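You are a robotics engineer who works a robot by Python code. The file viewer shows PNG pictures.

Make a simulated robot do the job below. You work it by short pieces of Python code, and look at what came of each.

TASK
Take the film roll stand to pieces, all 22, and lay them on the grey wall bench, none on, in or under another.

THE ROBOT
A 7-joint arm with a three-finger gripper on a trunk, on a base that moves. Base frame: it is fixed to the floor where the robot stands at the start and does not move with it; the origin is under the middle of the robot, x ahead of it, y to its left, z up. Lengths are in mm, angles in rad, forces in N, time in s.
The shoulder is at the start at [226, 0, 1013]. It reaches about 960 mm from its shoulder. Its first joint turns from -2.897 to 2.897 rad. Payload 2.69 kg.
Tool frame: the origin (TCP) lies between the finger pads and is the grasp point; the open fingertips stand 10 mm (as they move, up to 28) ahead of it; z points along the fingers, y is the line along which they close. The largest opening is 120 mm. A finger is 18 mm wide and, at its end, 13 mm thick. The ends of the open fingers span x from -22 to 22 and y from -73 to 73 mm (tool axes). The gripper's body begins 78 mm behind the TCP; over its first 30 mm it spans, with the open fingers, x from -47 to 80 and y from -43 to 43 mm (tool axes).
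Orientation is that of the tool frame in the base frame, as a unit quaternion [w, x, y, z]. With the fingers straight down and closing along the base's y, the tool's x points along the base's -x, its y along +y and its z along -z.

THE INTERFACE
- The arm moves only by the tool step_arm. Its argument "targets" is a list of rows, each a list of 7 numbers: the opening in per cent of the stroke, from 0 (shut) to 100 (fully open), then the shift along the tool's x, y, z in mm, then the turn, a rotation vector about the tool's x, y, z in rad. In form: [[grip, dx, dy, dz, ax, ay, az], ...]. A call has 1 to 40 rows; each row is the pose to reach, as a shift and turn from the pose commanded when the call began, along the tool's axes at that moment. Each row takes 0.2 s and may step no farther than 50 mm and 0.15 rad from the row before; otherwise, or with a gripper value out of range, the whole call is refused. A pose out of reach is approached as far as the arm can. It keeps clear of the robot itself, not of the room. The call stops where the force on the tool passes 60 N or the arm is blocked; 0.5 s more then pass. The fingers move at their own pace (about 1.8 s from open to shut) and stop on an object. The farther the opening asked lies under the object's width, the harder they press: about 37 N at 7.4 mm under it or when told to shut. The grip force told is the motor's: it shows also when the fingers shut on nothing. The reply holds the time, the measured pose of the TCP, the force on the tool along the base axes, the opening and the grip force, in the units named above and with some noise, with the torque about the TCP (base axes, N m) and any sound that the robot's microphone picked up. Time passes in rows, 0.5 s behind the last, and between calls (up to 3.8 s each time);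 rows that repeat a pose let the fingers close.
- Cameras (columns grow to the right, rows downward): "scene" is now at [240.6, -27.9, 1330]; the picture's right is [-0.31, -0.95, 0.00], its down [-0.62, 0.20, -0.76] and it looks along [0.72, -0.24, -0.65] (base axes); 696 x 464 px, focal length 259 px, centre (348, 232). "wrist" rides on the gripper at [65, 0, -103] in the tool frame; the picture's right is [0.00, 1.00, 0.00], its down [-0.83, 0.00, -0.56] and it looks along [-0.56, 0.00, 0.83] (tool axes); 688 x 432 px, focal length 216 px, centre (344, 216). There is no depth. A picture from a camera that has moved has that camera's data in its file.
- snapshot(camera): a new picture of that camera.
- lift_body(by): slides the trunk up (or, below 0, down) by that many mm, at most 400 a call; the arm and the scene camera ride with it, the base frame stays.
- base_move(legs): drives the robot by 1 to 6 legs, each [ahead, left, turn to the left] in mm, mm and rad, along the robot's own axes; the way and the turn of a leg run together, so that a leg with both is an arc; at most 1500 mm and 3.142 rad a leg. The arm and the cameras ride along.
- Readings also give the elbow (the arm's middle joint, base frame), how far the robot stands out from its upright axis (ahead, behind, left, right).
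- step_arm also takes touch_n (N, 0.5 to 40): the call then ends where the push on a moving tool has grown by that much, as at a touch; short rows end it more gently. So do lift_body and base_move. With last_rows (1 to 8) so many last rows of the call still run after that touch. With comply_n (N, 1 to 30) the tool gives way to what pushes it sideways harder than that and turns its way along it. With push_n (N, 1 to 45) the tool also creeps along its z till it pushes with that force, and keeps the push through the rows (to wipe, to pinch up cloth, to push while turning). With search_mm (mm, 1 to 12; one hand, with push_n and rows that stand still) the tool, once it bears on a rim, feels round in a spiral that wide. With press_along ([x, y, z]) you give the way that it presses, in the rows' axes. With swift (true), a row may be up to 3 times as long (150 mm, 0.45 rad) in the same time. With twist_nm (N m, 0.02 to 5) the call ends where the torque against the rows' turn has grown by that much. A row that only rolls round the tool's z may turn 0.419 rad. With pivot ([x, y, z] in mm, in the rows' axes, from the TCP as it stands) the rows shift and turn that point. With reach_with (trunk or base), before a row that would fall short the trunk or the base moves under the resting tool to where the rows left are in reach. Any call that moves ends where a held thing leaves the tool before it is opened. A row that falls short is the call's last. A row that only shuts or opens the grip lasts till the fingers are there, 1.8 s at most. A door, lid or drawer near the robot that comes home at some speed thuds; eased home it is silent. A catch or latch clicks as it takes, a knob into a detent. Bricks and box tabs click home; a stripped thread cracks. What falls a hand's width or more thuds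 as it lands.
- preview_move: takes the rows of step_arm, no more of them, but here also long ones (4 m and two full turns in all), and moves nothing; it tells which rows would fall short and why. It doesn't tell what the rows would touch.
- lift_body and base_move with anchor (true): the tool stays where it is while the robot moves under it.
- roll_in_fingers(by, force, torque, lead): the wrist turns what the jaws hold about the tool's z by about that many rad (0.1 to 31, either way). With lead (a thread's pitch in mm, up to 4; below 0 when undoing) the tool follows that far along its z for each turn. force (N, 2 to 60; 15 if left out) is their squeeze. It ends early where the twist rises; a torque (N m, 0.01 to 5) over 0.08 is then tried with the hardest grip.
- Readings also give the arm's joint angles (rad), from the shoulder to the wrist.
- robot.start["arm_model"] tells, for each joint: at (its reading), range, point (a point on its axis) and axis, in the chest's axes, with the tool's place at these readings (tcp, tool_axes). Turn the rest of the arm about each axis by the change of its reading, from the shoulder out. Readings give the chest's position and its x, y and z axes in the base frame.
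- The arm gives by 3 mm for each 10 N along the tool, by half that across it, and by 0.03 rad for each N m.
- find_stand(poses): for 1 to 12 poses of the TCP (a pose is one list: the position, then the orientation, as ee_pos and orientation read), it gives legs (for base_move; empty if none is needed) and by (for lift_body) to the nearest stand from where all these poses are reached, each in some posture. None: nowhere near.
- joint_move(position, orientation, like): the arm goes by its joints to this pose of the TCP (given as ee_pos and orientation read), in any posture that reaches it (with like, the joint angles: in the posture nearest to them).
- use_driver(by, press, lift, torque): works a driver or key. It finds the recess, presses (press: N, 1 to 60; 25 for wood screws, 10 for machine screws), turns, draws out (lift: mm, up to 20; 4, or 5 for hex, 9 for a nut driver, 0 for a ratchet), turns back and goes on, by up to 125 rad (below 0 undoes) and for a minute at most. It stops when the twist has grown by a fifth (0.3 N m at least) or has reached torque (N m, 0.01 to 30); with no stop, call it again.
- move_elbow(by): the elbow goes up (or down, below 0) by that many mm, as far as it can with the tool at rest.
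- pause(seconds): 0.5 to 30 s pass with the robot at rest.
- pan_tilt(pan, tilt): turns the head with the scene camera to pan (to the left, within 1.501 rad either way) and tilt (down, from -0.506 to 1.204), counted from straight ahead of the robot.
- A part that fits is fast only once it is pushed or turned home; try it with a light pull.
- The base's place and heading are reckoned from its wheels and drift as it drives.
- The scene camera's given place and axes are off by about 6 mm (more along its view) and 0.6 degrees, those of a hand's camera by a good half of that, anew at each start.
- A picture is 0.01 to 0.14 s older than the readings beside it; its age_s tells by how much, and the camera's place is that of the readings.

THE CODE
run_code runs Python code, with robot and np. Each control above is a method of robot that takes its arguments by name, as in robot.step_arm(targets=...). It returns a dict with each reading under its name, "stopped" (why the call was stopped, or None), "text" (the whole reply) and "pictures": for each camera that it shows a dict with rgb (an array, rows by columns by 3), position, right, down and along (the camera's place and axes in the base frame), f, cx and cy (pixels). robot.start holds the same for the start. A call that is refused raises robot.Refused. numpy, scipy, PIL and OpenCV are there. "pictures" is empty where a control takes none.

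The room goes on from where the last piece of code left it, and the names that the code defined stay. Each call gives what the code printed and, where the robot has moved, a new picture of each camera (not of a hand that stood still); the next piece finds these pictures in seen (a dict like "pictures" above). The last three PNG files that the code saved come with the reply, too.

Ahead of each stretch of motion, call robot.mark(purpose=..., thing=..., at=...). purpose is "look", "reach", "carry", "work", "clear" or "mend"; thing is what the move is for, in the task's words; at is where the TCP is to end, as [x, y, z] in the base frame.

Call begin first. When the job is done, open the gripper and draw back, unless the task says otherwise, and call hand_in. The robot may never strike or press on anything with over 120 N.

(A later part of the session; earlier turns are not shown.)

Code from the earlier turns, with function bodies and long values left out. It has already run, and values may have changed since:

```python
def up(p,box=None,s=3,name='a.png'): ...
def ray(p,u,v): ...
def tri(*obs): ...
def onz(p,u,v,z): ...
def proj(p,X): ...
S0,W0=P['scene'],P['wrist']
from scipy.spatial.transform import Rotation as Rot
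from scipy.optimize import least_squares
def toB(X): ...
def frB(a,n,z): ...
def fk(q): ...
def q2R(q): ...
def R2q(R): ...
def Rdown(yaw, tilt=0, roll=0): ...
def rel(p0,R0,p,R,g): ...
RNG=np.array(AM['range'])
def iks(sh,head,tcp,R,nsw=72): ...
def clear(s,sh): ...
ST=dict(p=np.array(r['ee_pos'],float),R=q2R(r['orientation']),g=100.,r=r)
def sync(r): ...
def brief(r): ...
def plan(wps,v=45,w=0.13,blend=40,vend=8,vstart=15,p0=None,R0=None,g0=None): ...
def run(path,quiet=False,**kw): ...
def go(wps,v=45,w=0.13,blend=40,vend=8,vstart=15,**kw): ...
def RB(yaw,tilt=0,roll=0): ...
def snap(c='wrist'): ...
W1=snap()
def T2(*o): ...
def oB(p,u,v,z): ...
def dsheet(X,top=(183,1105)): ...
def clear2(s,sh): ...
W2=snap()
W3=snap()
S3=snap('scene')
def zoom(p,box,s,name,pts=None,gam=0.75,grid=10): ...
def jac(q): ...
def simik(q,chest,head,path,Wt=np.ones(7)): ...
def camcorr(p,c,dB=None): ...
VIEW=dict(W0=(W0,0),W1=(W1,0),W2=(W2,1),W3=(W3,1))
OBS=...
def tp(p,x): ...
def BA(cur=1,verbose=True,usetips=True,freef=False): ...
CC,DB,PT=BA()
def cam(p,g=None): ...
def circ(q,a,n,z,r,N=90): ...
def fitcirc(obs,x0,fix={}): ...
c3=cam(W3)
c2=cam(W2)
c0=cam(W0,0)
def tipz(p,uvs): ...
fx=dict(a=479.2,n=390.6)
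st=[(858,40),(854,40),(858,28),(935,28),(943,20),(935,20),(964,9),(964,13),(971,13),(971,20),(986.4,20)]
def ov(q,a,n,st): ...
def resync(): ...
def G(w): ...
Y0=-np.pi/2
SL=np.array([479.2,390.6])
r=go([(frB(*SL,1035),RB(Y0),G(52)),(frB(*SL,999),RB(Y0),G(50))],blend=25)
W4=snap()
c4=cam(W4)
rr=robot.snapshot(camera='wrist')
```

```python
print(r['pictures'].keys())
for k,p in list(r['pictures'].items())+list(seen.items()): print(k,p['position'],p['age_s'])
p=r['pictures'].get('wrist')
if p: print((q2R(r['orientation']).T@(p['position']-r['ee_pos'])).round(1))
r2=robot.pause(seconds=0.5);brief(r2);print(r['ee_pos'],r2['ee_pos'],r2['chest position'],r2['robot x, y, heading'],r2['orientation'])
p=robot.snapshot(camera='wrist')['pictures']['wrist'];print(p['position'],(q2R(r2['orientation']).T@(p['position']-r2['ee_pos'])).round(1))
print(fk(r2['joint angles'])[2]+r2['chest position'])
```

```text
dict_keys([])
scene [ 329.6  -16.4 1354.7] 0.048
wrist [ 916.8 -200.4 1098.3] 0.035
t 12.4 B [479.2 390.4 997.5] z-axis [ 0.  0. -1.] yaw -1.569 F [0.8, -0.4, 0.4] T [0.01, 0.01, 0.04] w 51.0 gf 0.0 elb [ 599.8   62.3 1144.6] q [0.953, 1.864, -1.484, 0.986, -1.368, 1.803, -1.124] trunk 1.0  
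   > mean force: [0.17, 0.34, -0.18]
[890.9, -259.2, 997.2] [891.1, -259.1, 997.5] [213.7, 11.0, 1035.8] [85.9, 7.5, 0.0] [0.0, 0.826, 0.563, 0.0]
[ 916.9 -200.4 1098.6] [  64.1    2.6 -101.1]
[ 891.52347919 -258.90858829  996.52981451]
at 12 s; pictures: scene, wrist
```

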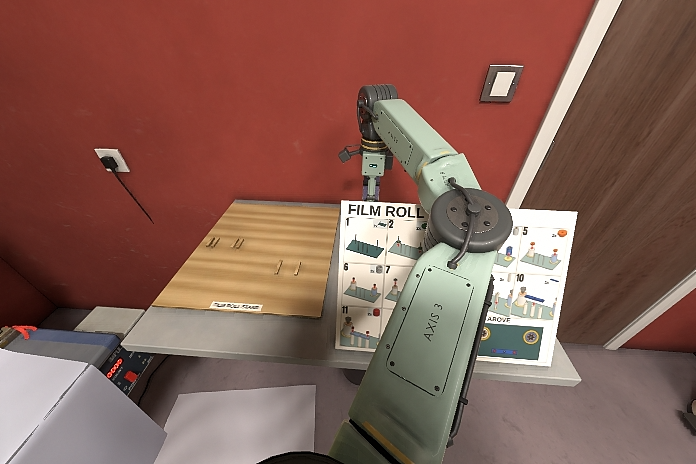

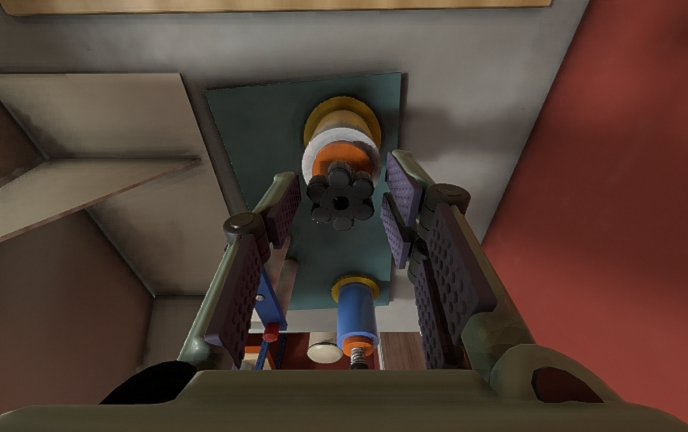

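```python
ang=np.arctan2(0.5578,0.83)
A0=np.array([[0,1,0],[-np.cos(ang),0,-np.sin(ang)],[-np.sin(ang),0,np.cos(ang)]]).T
for k,p in (('W0',W0),('W1',W1),('W2',W2),('W3',W3),('W4',W4)):
    A=np.array([p['right'],p['down'],p['along']]).T
    print(k,'world dpos',(p['position']-p['tcp']-p['R']@[65,0,-103]).round(1),'world drot',Rot.from_matrix(A@(p['R']@A0).T).as_rotvec().round(4),'cam drot',Rot.from_matrix((p['R']@A0).T@A).as_rotvec().round(4))
zoom(W4,(160,0,420,200),5,'a.png');zoom(W4,(230,270,410,375),7,'b.png');zoom(W2,(120,120,460,370),4,'c.png',grid=20)
```

```text
W0 world dpos [ 1.5 -1.5 -1.5] world drot [0.0014 0.0011 0.006 ] cam drot [ 0.0011  0.0045 -0.0042]
W1 world dpos [-0.7 -1.7 -2.3] world drot [0.0014 0.0009 0.0029] cam drot [ 0.0013  0.0007 -0.003 ]
W2 world dpos [ 1.  -0.2 -1.9] world drot [ 0.0025 -0.0006  0.0001] cam drot [0.0026 0.0003 0.    ]
W3 world dpos [ 0.1 -0.3 -2. ] world drot [0.0048 0.     0.0023] cam drot [ 0.0044 -0.0002 -0.0029]
W4 world dpos [ 2.1 -1.7 -1.9] world drot [0.0039 0.0003 0.0028] cam drot [ 0.0036  0.0001 -0.0033]
at 12 s; pictures: a.png, b.png, c.png
```

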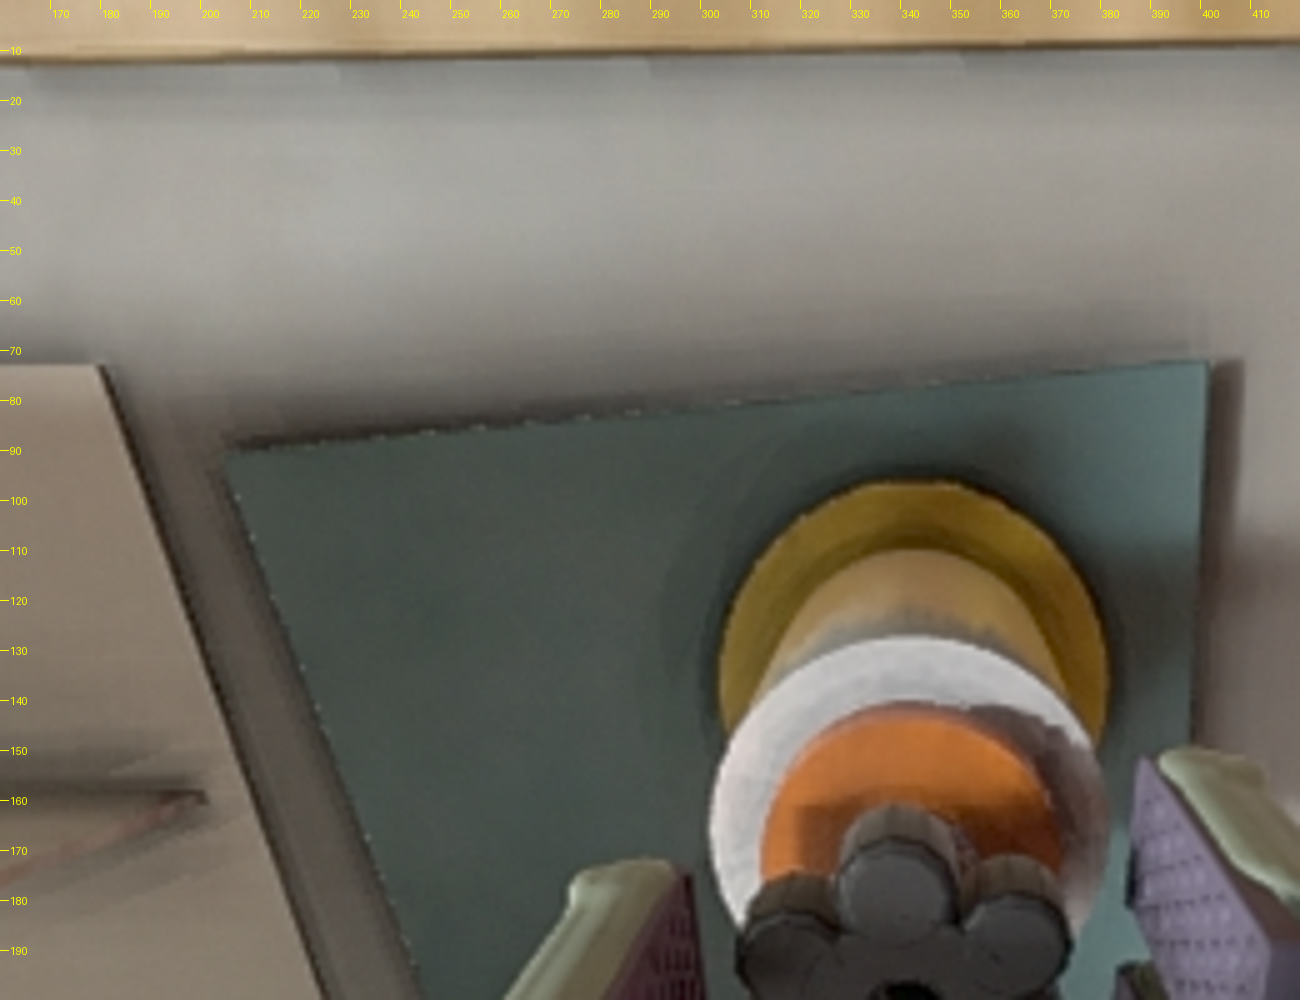

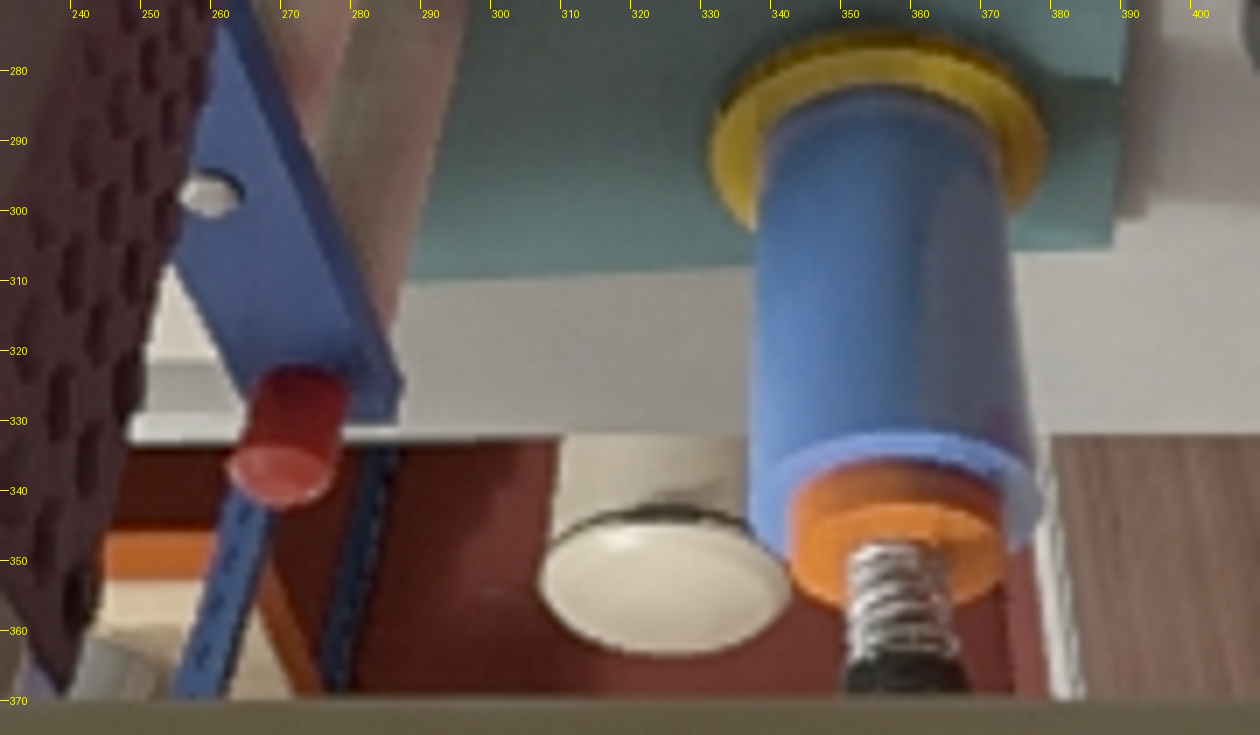

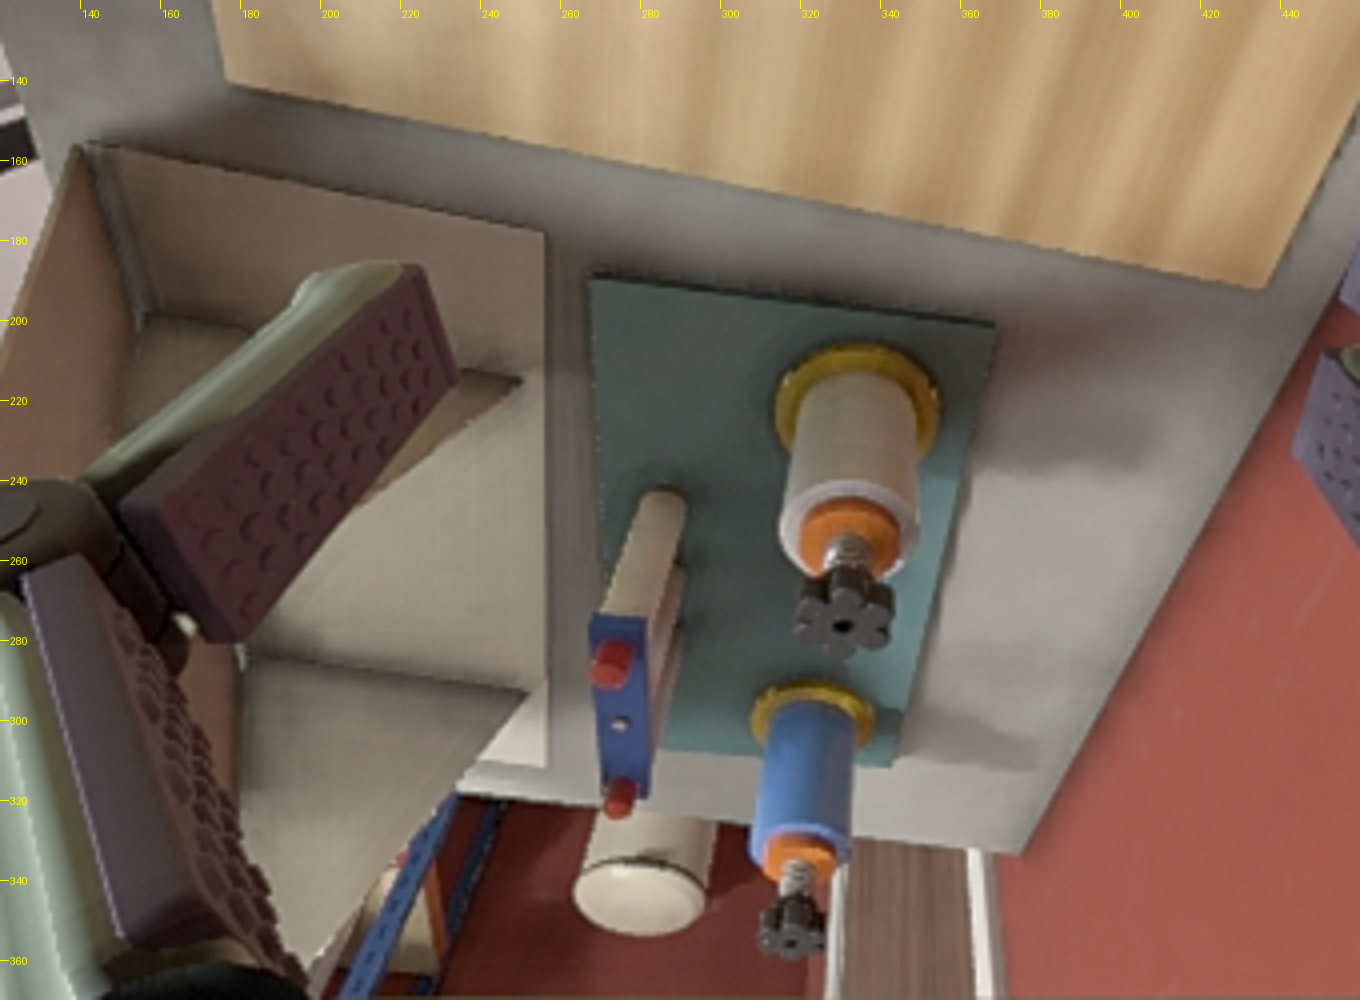

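```python
VIEW['W4']=(W4,1)
for n,uv in dict(footBL=(179.6,73),p1=(204.8,90.6),p2=(401.6,72.2),p4=(388.8,305.3),knobL=(341.4,203.2),rib=(201,159),mid=(260,297.8),cap2=(269.8,337.7)).items(): OBS[n]['W4']=uv
for n,uv in dict(footBL=(256.2,177.8),boardFR=(176.6,141),footFL=(142,155.8),rib=(250.3,215.2)).items(): OBS[n]['W2']=uv
camcorr_given=camcorr
def camcorr_rigid(p,c,dB=None):
    A=p['R']@A0;q=dict(p);q.update(position=p['tcp']+p['R']@np.array([65,0,-103.]),right=A[:,0],down=A[:,1],along=A[:,2])
    return camcorr_given(q,c,dB)
print('given');camcorr=camcorr_given;g_=BA()
print('rigid');camcorr=camcorr_rigid;r_=BA()
```

```text
given
c [ 1.10620e+00 -1.54540e+00  1.07072e+01  8.00000e-04  4.80000e-03
  1.41000e-02 -0.00000e+00] sd [0.3352 0.3019 0.4264 0.0015 0.0014 0.002  0.    ] {0: array([ 0.68741921,  1.97217658, -0.00286729])} cost 48.71579756169553 cam in tool [ 58.8  -0.4 -91.7]
boardFR [377.5 113.2 841.1] [0.6 0.4 1.2]
footBL [420.1 236.4 834.8] [0.5 0.4 1.1]
footFL [419.7  46.1 834.8] [0.5 0.5 1.3]
p1 [434.7 259.6 843.5] [0.8 0.4 1.4]
p2 [420.1 450.1 843. ] [0.6 0.6 1.9]
p4 [778.4 476.8 848.3] [1.3 7.9 5.5]
knobL [480.5 392.7 984.5] [0.4 0.9 1.4]
knobR [726.5 410.  988.3] [1.6 5.8 3.1]
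mid [614.9 306.6 947.2] [1.3 1.5 1.5]
cap1 [558.7 302.9 962.2] [1.2 1.6 1.9]
cap2 [664.9 311.  961.8] [1.4 2.  1.5]
boardBR [374.2 567.  844.4] [1.5 1.1 2.6]
rib [504.4 226.4 836.3] [0.5 0.4 1.2]
benchBR [879.8 602.9 844.1] [ 1.3 14.4  8.1]
rigid
c [ 1.44550e+00 -6.40100e-01  1.31929e+01  4.20000e-03 -1.90000e-03
  2.90000e-03 -0.00000e+00] sd [0.3327 0.3004 0.4251 0.0015 0.0014 0.002  0.    ] {0: array([-0.2115948 , -0.92780073, -0.00122066])} cost 27.18390434171652 cam in tool [ 58.2   1.4 -91.7]
boardFR [380.6 111.6 846.5] [0.6 0.4 1.2]
footBL [422.1 234.3 840.9] [0.5 0.4 1.1]
footFL [422.5  45.3 840.9] [0.5 0.5 1.2]
p1 [436.3 257.4 849.1] [0.8 0.4 1.4]
p2 [421.5 445.6 844.9] [0.6 0.6 1.8]
p4 [778.3 473.9 849.1] [1.3 7.8 5.5]
knobL [480.5 390.1 987.4] [0.4 0.9 1.4]
knobR [726.9 409.5 989.4] [1.6 5.8 3. ]
mid [613.  305.7 951.6] [1.3 1.5 1.5]
cap1 [560.2 301.9 964.6] [1.2 1.6 1.8]
cap2 [662.6 310.2 965.6] [1.4 1.9 1.4]
boardBR [375.8 563.6 843. ] [1.5 1.1 2.6]
rib [505.5 224.8 843.2] [0.5 0.4 1.2]
benchBR [883.1 602.4 841.4] [ 1.3 14.5  8.2]
at 12 s; pictures: none, as the robot has not moved
```

```python
CC,DB,PT=r_
robot.mark(purpose="work",thing="left black knob",at=list(frB(*SL,1003)))
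r=robot.roll_in_fingers(by=-12.5,force=15,torque=0.6,lead=-1.5);brief(r);sync(r);ST['g']=G(r['gripper_width'])
W5=snap();c5=cam(W5)
zoom(c5,(250,110,450,310),6,'a.png',ov(c5,480.5,390.1,[(987.4,19),(949,21),(939,29)]))
```

```text
t 68.8 B [479.4 390.4 999.1] z-axis [-0.001  0.006 -1.   ] yaw -1.648 F [0.1, -0.1, 0.2] T [0.02, 0.0, 0.0] w 54.6 gf 0.3 elb [ 598.3   62.6 1145.2] q [0.953, 1.871, -1.487, 0.979, -1.358, 1.805, -1.051] trunk 1.0  
   > mean force: [0.06, -0.16, 0.13]
   > fingers rolled: -12.497
   > strokes: 5
at 69 s; pictures: scene, wrist, a.png
```

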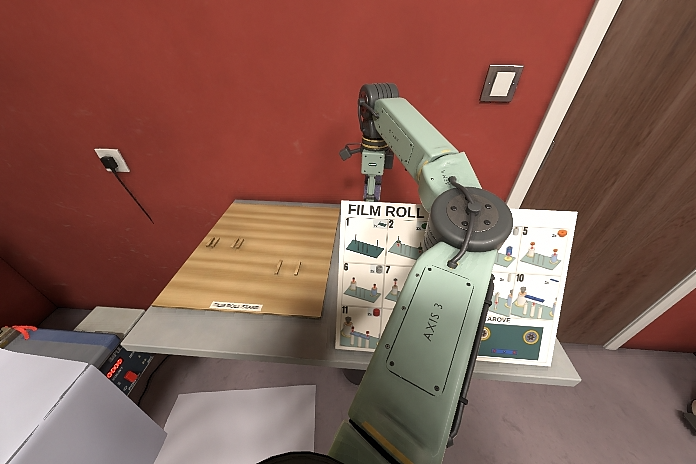

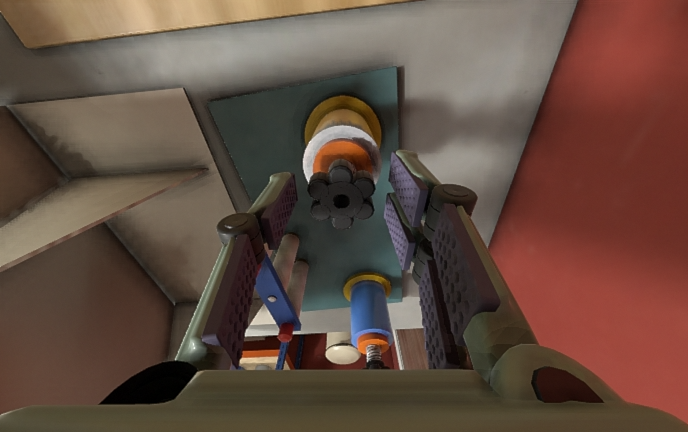

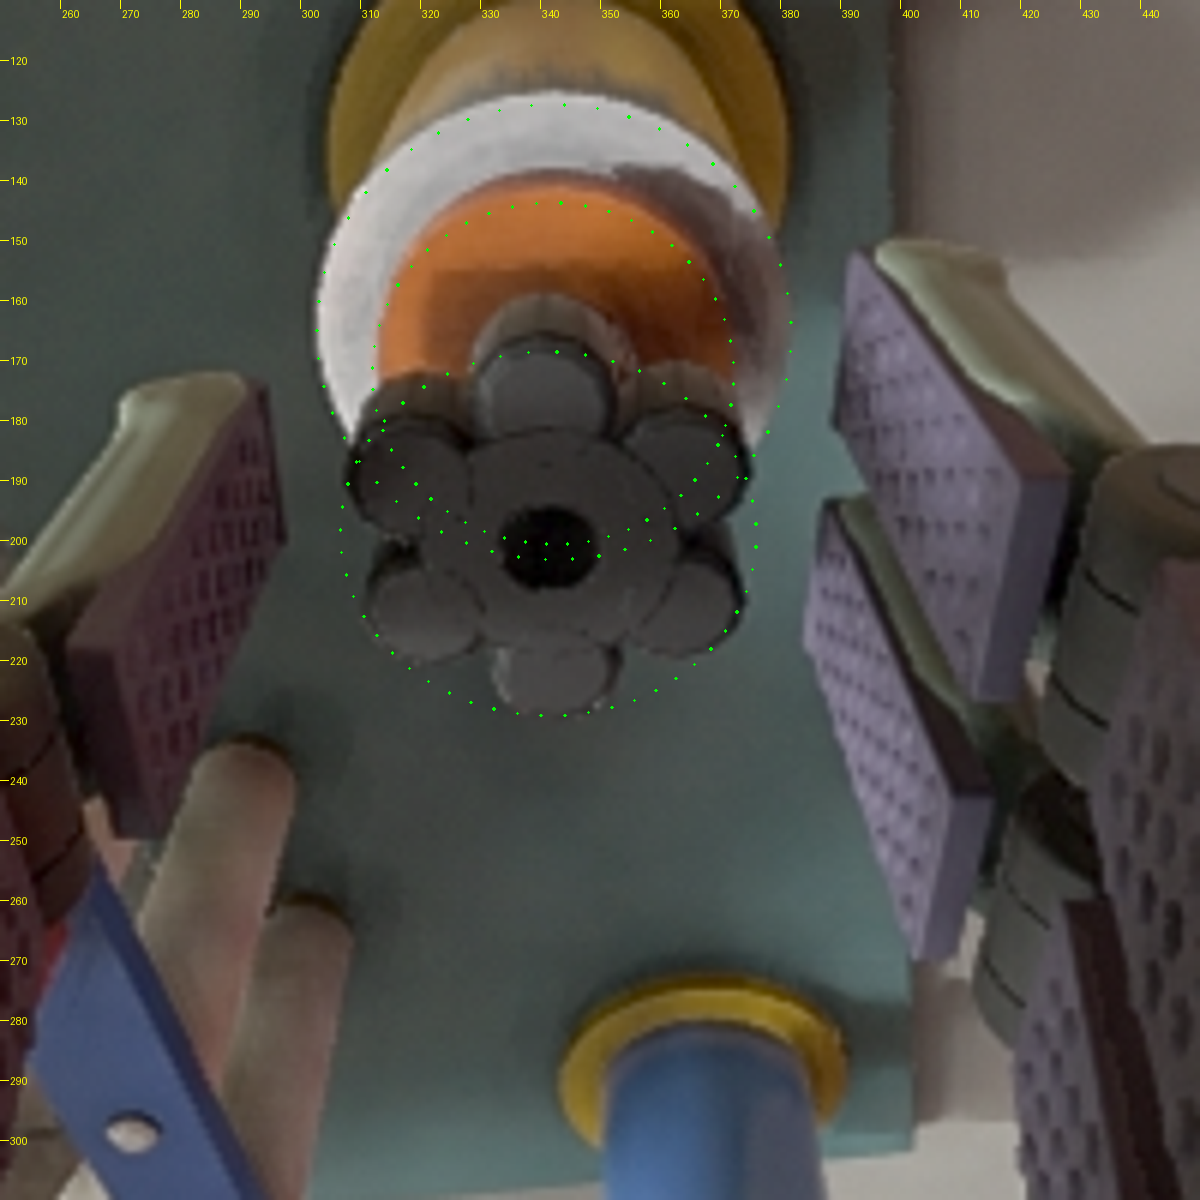

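```python
c4=cam(W4)
def axis_z(q,u,v,a,n):
    o,d=ray(q,u,v);P0=frB(a,n,0);t=((P0-o)[:2]@d[:2])/(d[:2]@d[:2]);return round(float(o[2]+d[2]*t),1)
for q,top,l,rt,hole in ((c4,(341.5,127),(301.8,165),(382,165),(341.4,203.2)),(c5,(342,124.8),(302.6,163),(382,163),(341.4,201.3))):
    x,_=fitcirc([(q,*top),(q,*l),(q,*rt)],[480,390,939,29],dict(z=939));print(x,axis_z(q,*hole,x[0],x[1]))
print(tipz(W4,[((298.3,175),9),((300.5,201),-9),((387.5,151.5),22),((385.3,181),4),((384,193),-4),((380.5,217),-22)]))
```

```text
[480.1 390.  939.   29.1] 987.9
[478.8 390.2 939.   28.9] 990.0
[array([  9. , -25. ,  24.8]), array([ -9. , -26. ,  26.3]), array([22. , 25.1, 26. ]), array([ 4. , 25.9, 27.2]), array([-4. , 25.9, 27.1]), array([-22. ,  25.4,  27.4])]
at 69 s; pictures: none, as the robot has not moved
```

```python
r=robot.roll_in_fingers(by=-31,force=15,torque=0.6,lead=-1.25);brief(r);sync(r);ST['g']=G(r['gripper_width'])
W5=snap();c5=cam(W5)
zoom(c5,(250,110,450,310),6,'a.png',ov(c5,480.5,390.1,[(987.4,19),(949,21),(939,29)]))
```

```text
t 124.9 B [ 479.7  390.7 1008.3] z-axis [ 0.005 -0.003 -1.   ] yaw -0.075 F [-0.3, -0.1, 0.3] T [0.04, -0.04, -0.02] w 36.0 gf 36.7 elb [ 594.9   63.3 1140.1] q [0.944, 1.852, -1.426, 0.969, -1.419, 1.841, -2.621] trunk 1.0 STOP it has come off its thread and is still held
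   > fingers rolled: -14.137
   > strokes: 6
   > stopped: it has come off its thread and is still held
at 125 s; pictures: scene, wrist, a.png
```

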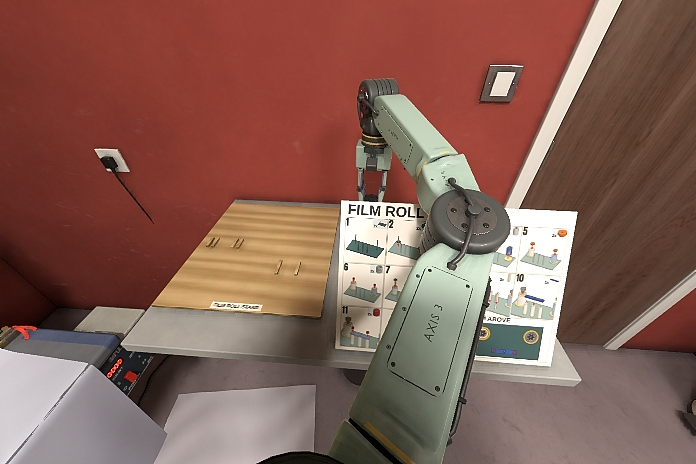

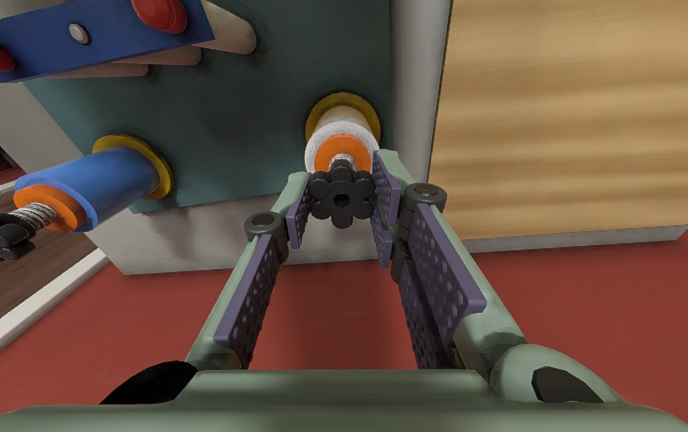

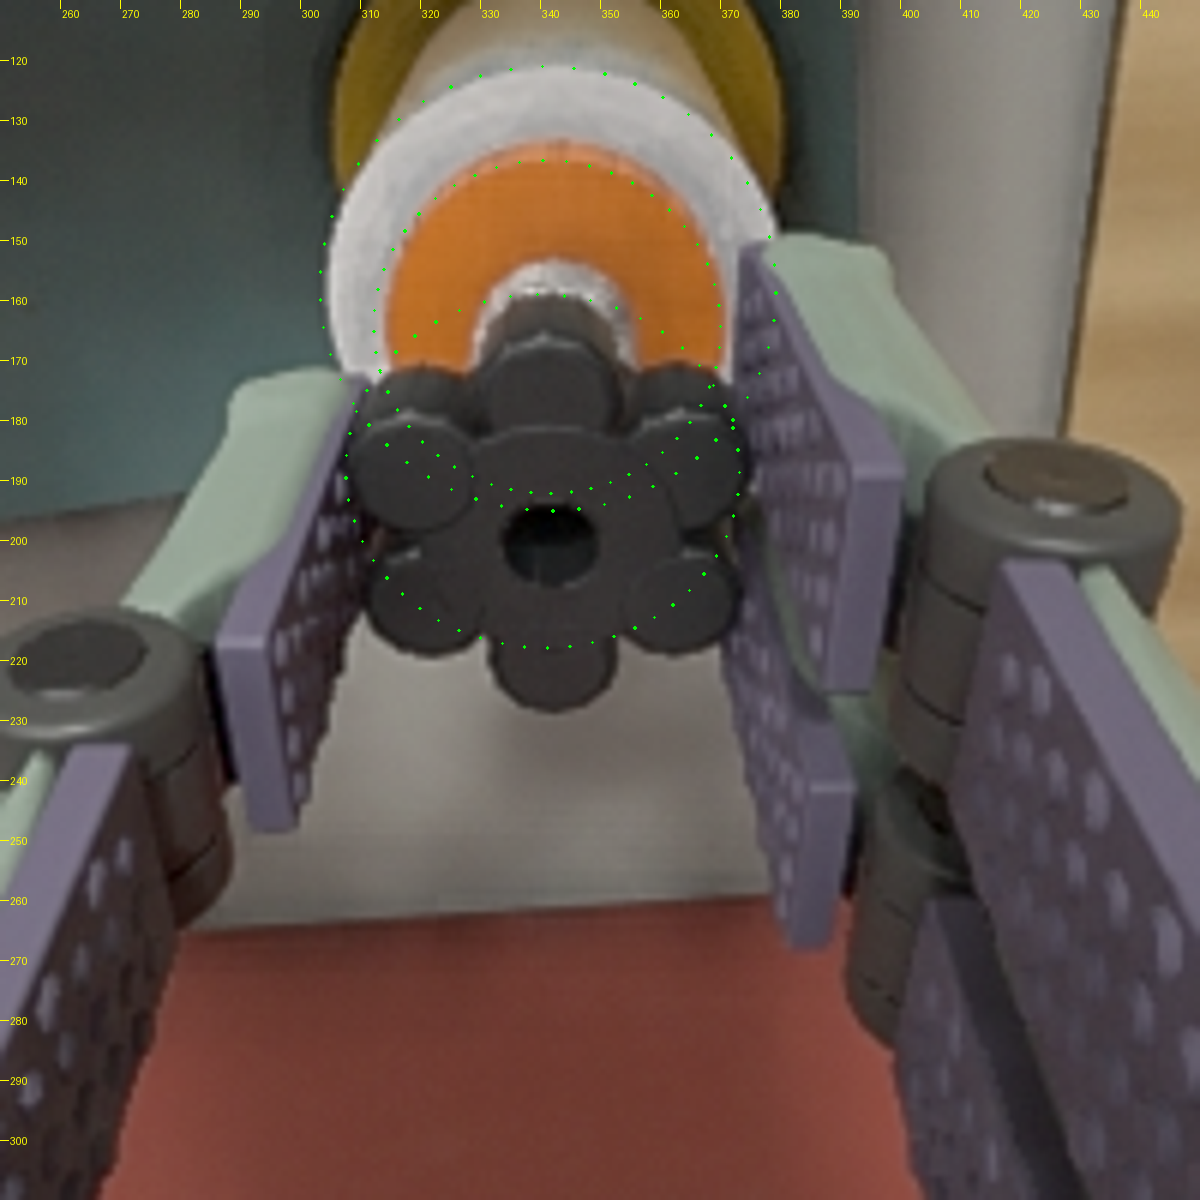

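```python
ZB=840.
c0,c1,c2,c3=cam(W0,0),cam(W1,0),cam(W2),cam(W3)
print('front',[oB(c0,u,v,ZB) for u,v in ((0,45),(300,160),(458,206))],[oB(c1,u,v,ZB) for u,v in ((142,0),(170,138))])
print('left end',oB(c0,440,250,ZB),'boardFL',oB(c0,427.5,260,ZB+5))
print('wall',[oB(c5,u,v,ZB) for u,v in ((124,275.5),(281,265.5),(379,259),(470,252.5),(680,240))])
print('right edge',[oB(c5,u,v,ZB) for u,v in ((124,275.5),(100,243),(0,113))])
S4=seen['scene']
print('scene',[oB(S3,u,v,ZB) for u,v in ((120,344),(320,360),(582,380),(153,306),(323,317))])
zoom(c5,(0,0,280,290),5,'a.png',grid=20);zoom(c0,(280,130,480,280),6,'b.png')
print('sheetTL',T2((c1,185.6,286.4),(cam(W2),0,0)) if 0 else '')
zoom(c2,(0,130,260,432),4,'c.png',grid=20)
```

```text
front [array([498.6,  20.9, 840. ]), array([214.4,  26.2, 840. ]), array([ -2.2,  10.5, 840. ])] [array([255.9,  20.7, 840. ]), array([423. ,  18.5, 840. ])]
left end [-26.9  87.  840. ] boardFL [-16.6 108.9 845. ]
wall [array([888.5, 603.6, 840. ]), array([603.5, 600.5, 840. ]), array([436.2, 598. , 840. ]), array([288.2, 594.8, 840. ]), array([-32.6, 593.3, 840. ])]
right edge [array([888.5, 603.6, 840. ]), array([877., 528., 840.]), array([853.3, 341.3, 840. ])]
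scene [array([-28.7,  11.4, 840. ]), array([386.7,  10.9, 840. ]), array([875.8,  12.2, 840. ]), array([-21.5, 104.1, 840. ]), array([378.2, 105.8, 840. ])]
sheetTL
at 125 s; pictures: a.png, b.png, c.png
```

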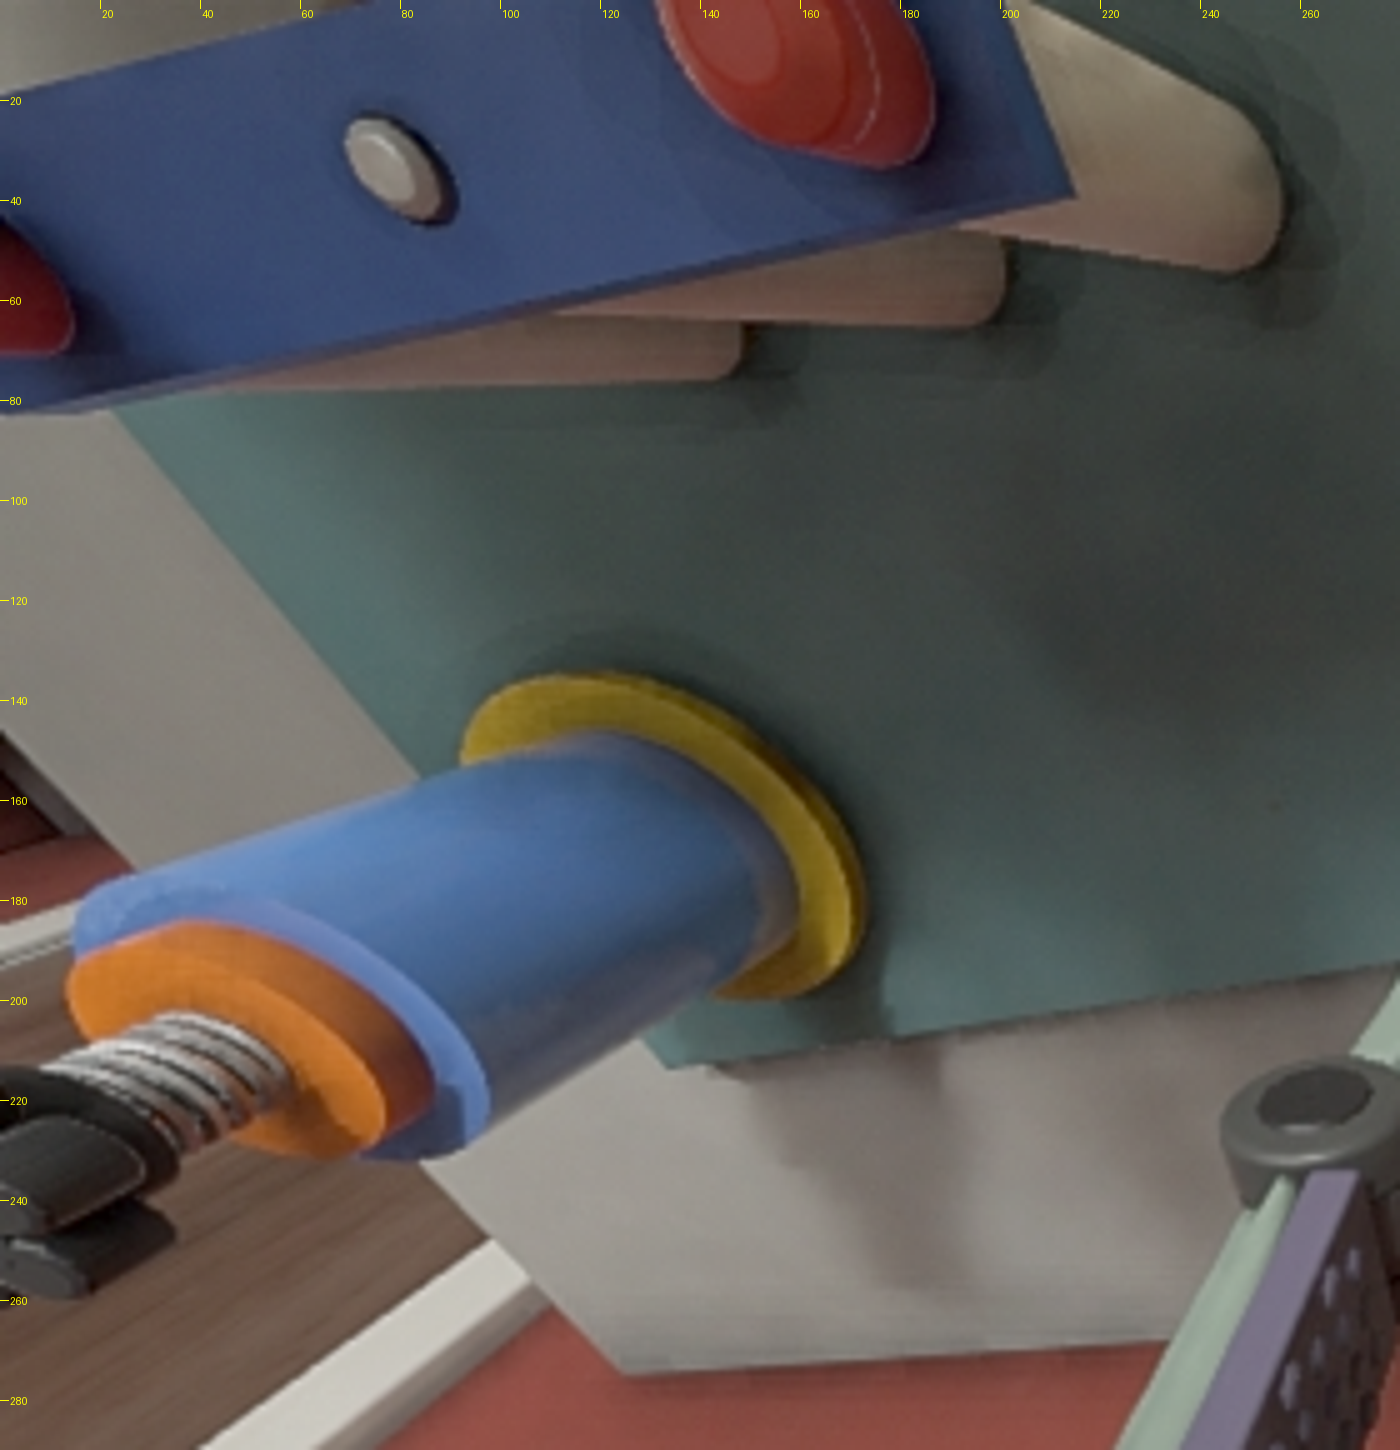

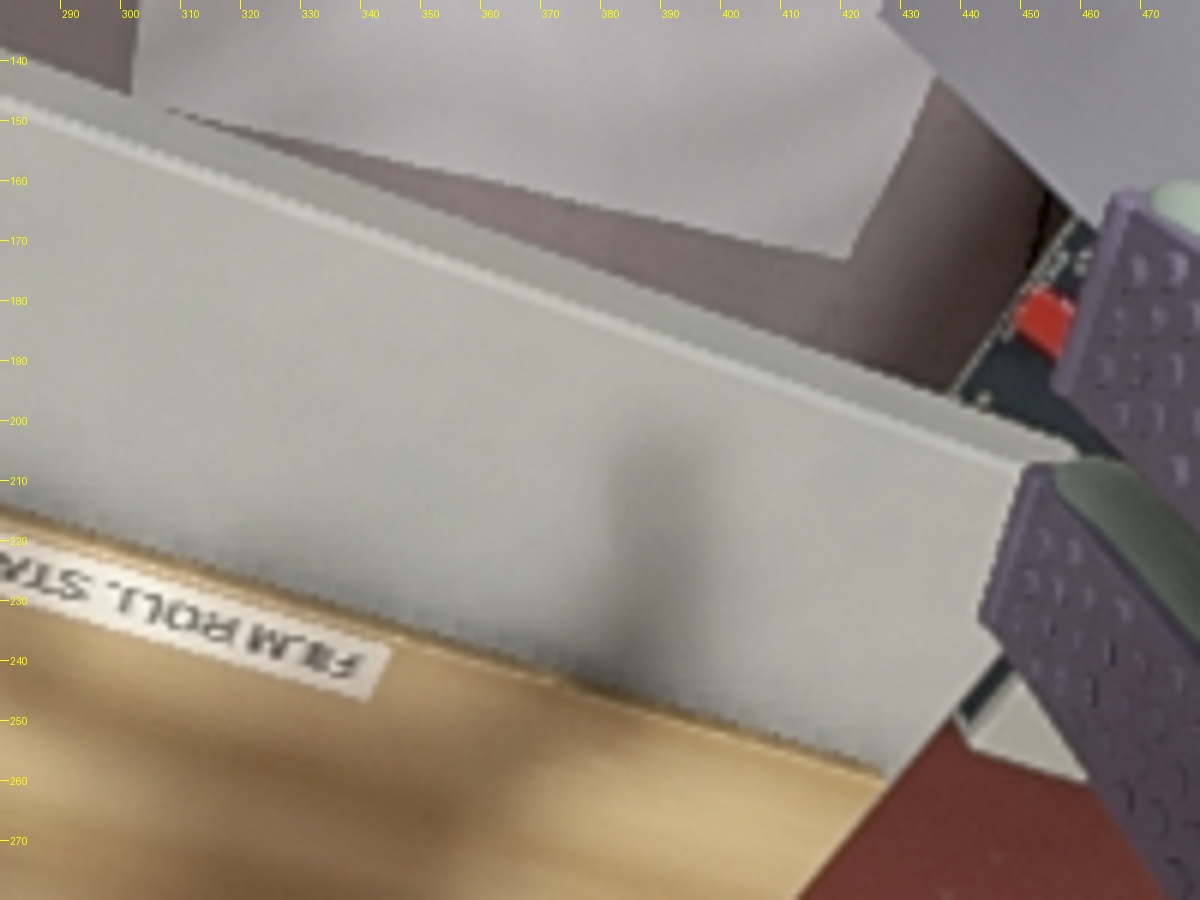

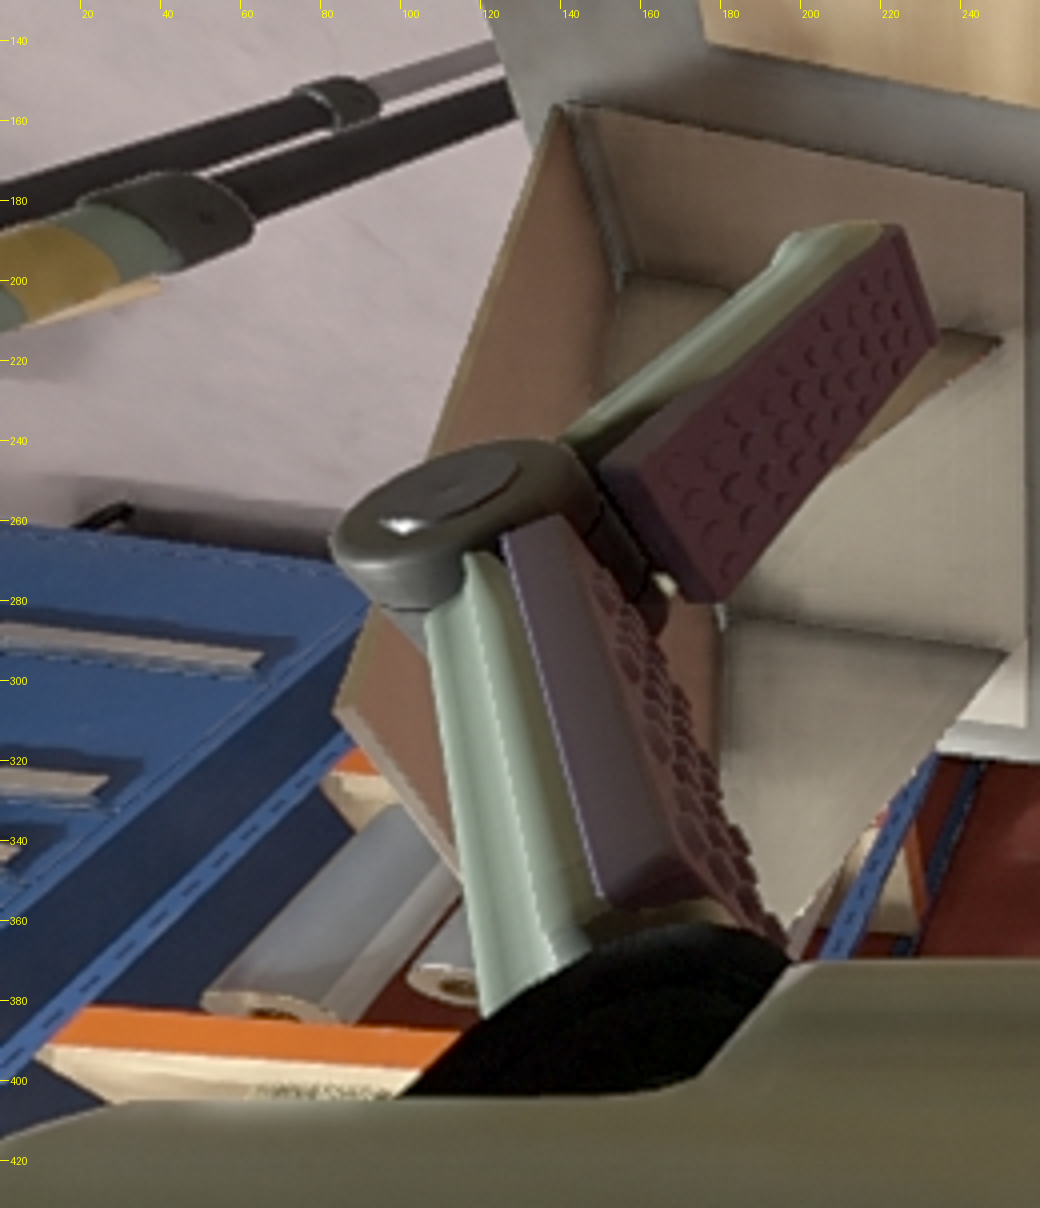

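```python
print('sheetTL',T2((c1,185.6,286.4),(c2,85.5,307)),T2((c1,183.6,286.4),(c2,83.4,308)))
print([oB(c3,u,v,z) for u,v in ((0,328),(105,396)) for z in (1095,1100,1105)])
VIEW['W5']=(W5,1)
for n,uv in dict(mid=(76,33),p4=(133.4,213.8),benchBR=(124.5,275)).items(): OBS[n]['W5']=uv
CC,DB,PT=BA()
def simik(q,chest,head,path):
    Rc=Rot.from_euler('z',head).as_matrix();q=np.array(q,float);out=[]
    lo,hi=RNG[:,0]+0.005,RNG[:,1]-0.005
    for p,R,g in path:
        for it in range(7):
            J,t,Rq=jac(q);e=np.concatenate([(Rc.T@(p-chest)-t)/1000,Rot.from_matrix(Rc.T@R@Rq.T).as_rotvec()])*(0.5 if it<3 else 1)
            free=np.ones(7,bool);dq=np.zeros(7)
            for k in range(3):
                Jf=J[:,free];dq[free]=Jf.T@np.linalg.solve(Jf@Jf.T+1e-6*np.eye(6),e-J[:,~free]@dq[~free])
                bad=free&((q+dq>hi)|(q+dq<lo))
                if not bad.any(): break
                dq[bad]=np.clip(q+dq,lo,hi)[bad]-q[bad];free&=~bad
            q=np.clip(q+dq,lo,hi)
        pts,axs,t,Rq=fk(q);w=lambda x:toB(Rc@x+chest)
        s=dict(q=q.copy(),E=w(pts[3]),W=w(pts[5]),U=w(pts[1]+axs[2]*360),F=w(pts[5]-axs[4]*360),sh=w(pts[1]),err=np.linalg.norm(Rc@t+chest-p),tcp=toB(p))
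        s['cl']=clear(s,s['sh']);out.append(s)
    return out
def sim(path,q=None,show=0):
    rr=ST['r'];ch=np.array(rr['chest position']);ax=np.array(rr['chest axes']);hd=np.arctan2(ax[0][1],ax[0][0])
    o=simik(rr['joint angles'] if q is None else q,ch,hd,path)
    if show:
        for s in o[::show]+[o[-1]]: print('  ',s['tcp'],'E',s['E'],'cl',int(s['cl']),'q',s['q'].round(2),'err',round(s['err'],1))
    return o
pp=plan([(frB(480,390,1030),None,None),(frB(330,340,1030),None,None),(frB(300,120,960),None,None),(frB(360,62,900),RB(Y0),None),(frB(360,62,872),None,None)],blend=[12,80,80,20])
o=sim(pp,show=2)
```

```text
sheetTL (array([ 419.7,  195.7, 1105.3]), [0.4, 0.4]) (array([ 419.8,  194.6, 1105.8]), [0.0, 0.0])
[array([ 515. ,  168.2, 1095. ]), array([ 506. ,  182.8, 1100. ]), array([ 497. ,  197.4, 1105. ]), array([ 629.9,  163.3, 1095. ]), array([ 613.2,  178.3, 1100. ]), array([ 596.4,  193.3, 1105. ])]
c [ 1.34150e+00 -6.07000e-01  1.32869e+01  4.10000e-03 -1.90000e-03
  3.60000e-03 -0.00000e+00] sd [0.2847 0.2693 0.408  0.0012 0.0011 0.0012 0.    ] {0: array([-0.29956556, -0.84450717, -0.00180862])} cost 28.27652787788281 cam in tool [ 58.1   1.3 -91.6]
boardFR [380.6 111.6 846.3] [0.5 0.4 0.9]
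footBL [422.1 234.3 840.7] [0.4 0.3 0.9]
footFL [422.4  45.2 840.6] [0.5 0.5 0.9]
p1 [436.3 257.4 849. ] [0.7 0.4 1.4]
p2 [421.6 445.6 845. ] [0.5 0.5 1.8]
p4 [778.  473.6 849.5] [0.6 3.8 2.9]
knobL [480.6 390.  987.3] [0.4 0.8 1.4]
knobR [728.  409.3 989. ] [1.5 5.7 3. ]
mid [613.9 305.  950.8] [0.7 1.  1.2]
cap1 [560.4 301.7 964.3] [1.1 1.6 1.8]
cap2 [663.  309.9 965.4] [1.4 1.9 1.4]
boardBR [376.1 563.6 843.1] [1.4 1.  2.6]
rib [505.6 224.7 842.9] [0.5 0.4 1. ]
benchBR [891.6 605.6 836.7] [1.2 6.6 3.9]
   [ 476.   388.7 1028.4] E [ 589.1   63.  1150.6] cl 33 q [ 0.93  1.88 -1.42  0.94 -1.41  1.87 -2.63] err 0.0
   [ 401.3  363.7 1030. ] E [ 577.7   67.3 1153.3] cl 36 q [ 0.89  1.89 -1.39  1.1  -1.37  1.86 -2.43] err 0.0
   [ 334.2  310.3 1019.6] E [ 581.5   66.  1152.3] cl 38 q [ 0.9   1.88 -1.36  1.35 -1.31  1.83 -2.17] err 0.0
   [314.8 228.3 994.5] E [ 618.1   49.2 1145.5] cl 42 q [ 1.02  1.86 -1.31  1.71 -1.25  1.77 -1.93] err 0.0
   [305.6 145.  966.6] E [ 644.4   33.9 1139.6] cl 53 q [ 1.11  1.83 -1.28  2.01 -1.21  1.71 -1.72] err 0.0
   [312.7 115.4 950.4] E [ 659.2   21.5 1142.1] cl 62 q [ 1.16  1.84 -1.29  2.13 -1.2   1.66 -1.48] err 0.0
   [319.4 103.5 941.5] E [ 667.8   10.7 1150.3] cl 67 q [ 1.2   1.87 -1.31  2.18 -1.18  1.61 -1.22] err 0.0
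   [328.2  92.8 931.9] E [ 677.    -1.6 1158.3] cl 72 q [ 1.25  1.89 -1.33  2.23 -1.17  1.56 -0.97] err 0.0
   [338.4  82.9 921.6] E [ 686.2  -15.3 1166.4] cl 76 q [ 1.3   1.92 -1.35  2.28 -1.17  1.51 -0.72] err 0.0
   [348.6  73.  911.4] E [ 694.3  -29.5 1174.9] cl 79 q [ 1.35  1.95 -1.37  2.33 -1.16  1.45 -0.48] err 0.0
   [357.4  64.5 900. ] E [ 699.7  -42.  1183.6] cl 79 q [ 1.39  1.98 -1.4   2.37 -1.16  1.4  -0.24] err 0.0
   [360.  62. 872.] E [ 701.   -37.8 1175. ] cl 67 q [ 1.38  1.96 -1.47  2.4  -1.24  1.35 -0.19] err 0.0
   [360.  62. 872.] E [ 701.   -37.8 1175. ] cl 67 q [ 1.38  1.96 -1.47  2.4  -1.24  1.35 -0.19] err 0.0
at 125 s; pictures: none, as the robot has not moved
```

```python
def dsheet(X,top=(195,1106)):
    X=np.atleast_2d(X);da=np.maximum(0,np.maximum(419-X[:,0],X[:,0]-840))
    p=np.array([42,840.]);q=np.array(top,float);t=np.clip(((X[:,1:]-p)@(q-p))/((q-p)@(q-p)),0,1)
    return np.hypot(da,np.linalg.norm(X[:,1:]-(p+t[:,None]*(q-p)),axis=1))
def raise_elbow(q,dz):
    q=np.array(q,float);z0=fk(q)[0][3][2];_,t0,R0=jac(q)
    for i in range(400):
        J,t,Rq=jac(q);nv=np.linalg.svd(J)[2][-1]
        if fk(q+nv*1e-3)[0][3][2]<fk(q)[0][3][2]: nv=-nv
        e=np.concatenate([(t0-t)/1000,Rot.from_matrix(R0@Rq.T).as_rotvec()])
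        q2=q+nv*0.005+np.linalg.pinv(J)@e
        if np.any(q2>RNG[:,1]) or np.any(q2<RNG[:,0]) or fk(q2)[0][3][2]>z0+dz: break
        q=q2
    return q
JOBS=[('knob',(480,390,1008),1022,0,(370,64,870),Y0),('spring',(480,390,982),1022,Y0,(268,64,872),Y0),('cone',(480,390,967),1025,Y0,(318,64,880),Y0),
('roll',(480,390,940),1070,Y0,(28,64,921),Y0),('cap1',(560,302,979),1005,Y0,(226,88,869),0),('cap2',(663,310,979),1005,Y0,(226,42,869),0),('bar',(612,306,970),1000,Y0,(135,42,867),Y0),
('r1',(560,302,950),1060,Y0,(90,86,936),Y0),('r2',(612,306,950),1060,Y0,(135,86,936),Y0),('r3',(663,310,950),1060,Y0,(180,86,936),Y0)]
def simall(dz,at=0):
    q=np.array(ST['r']['joint angles']);p=ST['p'];R=ST['R']
    for i,(nm,g,zl,yg,pl,yp) in enumerate(JOBS):
        t=''
        if i>0:
            pp=plan([(p+[0,0,70],None,None),(frB(320,290,g[2]+50),RB(yg),None),(frB(g[0],g[1],g[2]+45),None,None),(frB(*g),None,None)],p0=p,R0=R,blend=[30,90,25])
            o=sim(pp,q);q=o[-1]['q'];p,R=pp[-1][:2];t+='reach cl %d (end %d) E %d | '%(min(s['cl'] for s in o),o[-1]['cl'],o[-1]['E'][2])
        if i==at: q=raise_elbow(q,dz)
        pp=plan([(frB(g[0],g[1],zl+10),None,None),(frB(330,300,zl+5),None,None),(frB(pl[0]-10,pl[1]+10,pl[2]+60),RB(yp),None),(frB(*pl),None,None)],p0=p,R0=R,blend=[12,90,30])
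        o=sim(pp,q);q=o[-1]['q'];p,R=pp[-1][:2]
        print(nm,t,'carry cl %d (end %d) E %d'%(min(s['cl'] for s in o),o[-1]['cl'],o[-1]['E'][2]),'maxq2 %.2f maxq6 %.2f err %.1f'%(max(s['q'][1] for s in o),max(s['q'][5] for s in o),max(s['err'] for s in o)),'q7',q[6].round(2))
simall(0);print();simall(60)
```

```text
knob  carry cl 36 (end 72) E 1172 maxq2 2.00 maxq6 1.87 err 0.0 q7 -0.22
spring reach cl 28 (end 28) E 1154 |  carry cl 41 (end 84) E 1191 maxq2 2.06 maxq6 1.79 err 0.0 q7 -0.01
cone reach cl 18 (end 18) E 1147 |  carry cl 31 (end 87) E 1188 maxq2 2.04 maxq6 1.79 err 0.0 q7 -0.11
roll reach cl 1 (end 1) E 1137 |  carry cl 15 (end 80) E 1197 maxq2 2.12 maxq6 1.88 err 0.0 q7 0.11
cap1 reach cl 44 (end 44) E 1164 |  carry cl 31 (end 31) E 1112 maxq2 2.01 maxq6 1.72 err 0.0 q7 -1.51
cap2 reach cl 39 (end 40) E 1154 |  carry cl 36 (end 36) E 1119 maxq2 2.01 maxq6 1.76 err 0.0 q7 -1.39
bar reach cl 36 (end 36) E 1156 |  carry cl 53 (end 72) E 1194 maxq2 2.08 maxq6 1.73 err 0.0 q7 0.19
r1 reach cl 21 (end 21) E 1151 |  carry cl 38 (end 88) E 1211 maxq2 2.14 maxq6 1.81 err 0.0 q7 0.04
r2 reach cl 21 (end 21) E 1149 |  carry cl 38 (end 102) E 1221 maxq2 2.16 maxq6 1.82 err 0.0 q7 0.01
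r3 reach cl 19 (end 19) E 1144 |  carry cl 36 (end 108) E 1224 maxq2 2.16 maxq6 1.83 err 0.0 q7 -0.02

knob  carry cl 71 (end 73) E 1226 maxq2 2.16 maxq6 1.67 err 0.0 q7 -0.29
spring reach cl 40 (end 40) E 1170 |  carry cl 53 (end 96) E 1224 maxq2 2.16 maxq6 1.75 err 0.0 q7 -0.05
cone reach cl 27 (end 27) E 1159 |  carry cl 40 (end 93) E 1221 maxq2 2.14 maxq6 1.75 err 0.0 q7 -0.15
roll reach cl 11 (end 11) E 1149 |  carry cl 25 (end 92) E 1208 maxq2 2.16 maxq6 1.85 err 0.0 q7 0.1
cap1 reach cl 48 (end 48) E 1173 |  carry cl 39 (end 39) E 1124 maxq2 2.04 maxq6 1.70 err 0.0 q7 -1.52
cap2 reach cl 44 (end 44) E 1161 |  carry cl 45 (end 45) E 1132 maxq2 2.05 maxq6 1.73 err 0.0 q7 -1.4
bar reach cl 39 (end 39) E 1164 |  carry cl 57 (end 85) E 1207 maxq2 2.12 maxq6 1.70 err 0.0 q7 0.18
r1 reach cl 25 (end 25) E 1160 |  carry cl 42 (end 95) E 1218 maxq2 2.16 maxq6 1.79 err 0.0 q7 0.03
r2 reach cl 22 (end 22) E 1153 |  carry cl 40 (end 102) E 1221 maxq2 2.16 maxq6 1.81 err 0.0 q7 0.01
r3 reach cl 19 (end 19) E 1144 |  carry cl 36 (end 108) E 1224 maxq2 2.16 maxq6 1.83 err 0.0 q7 -0.02
at 125 s; pictures: none, as the robot has not moved
```

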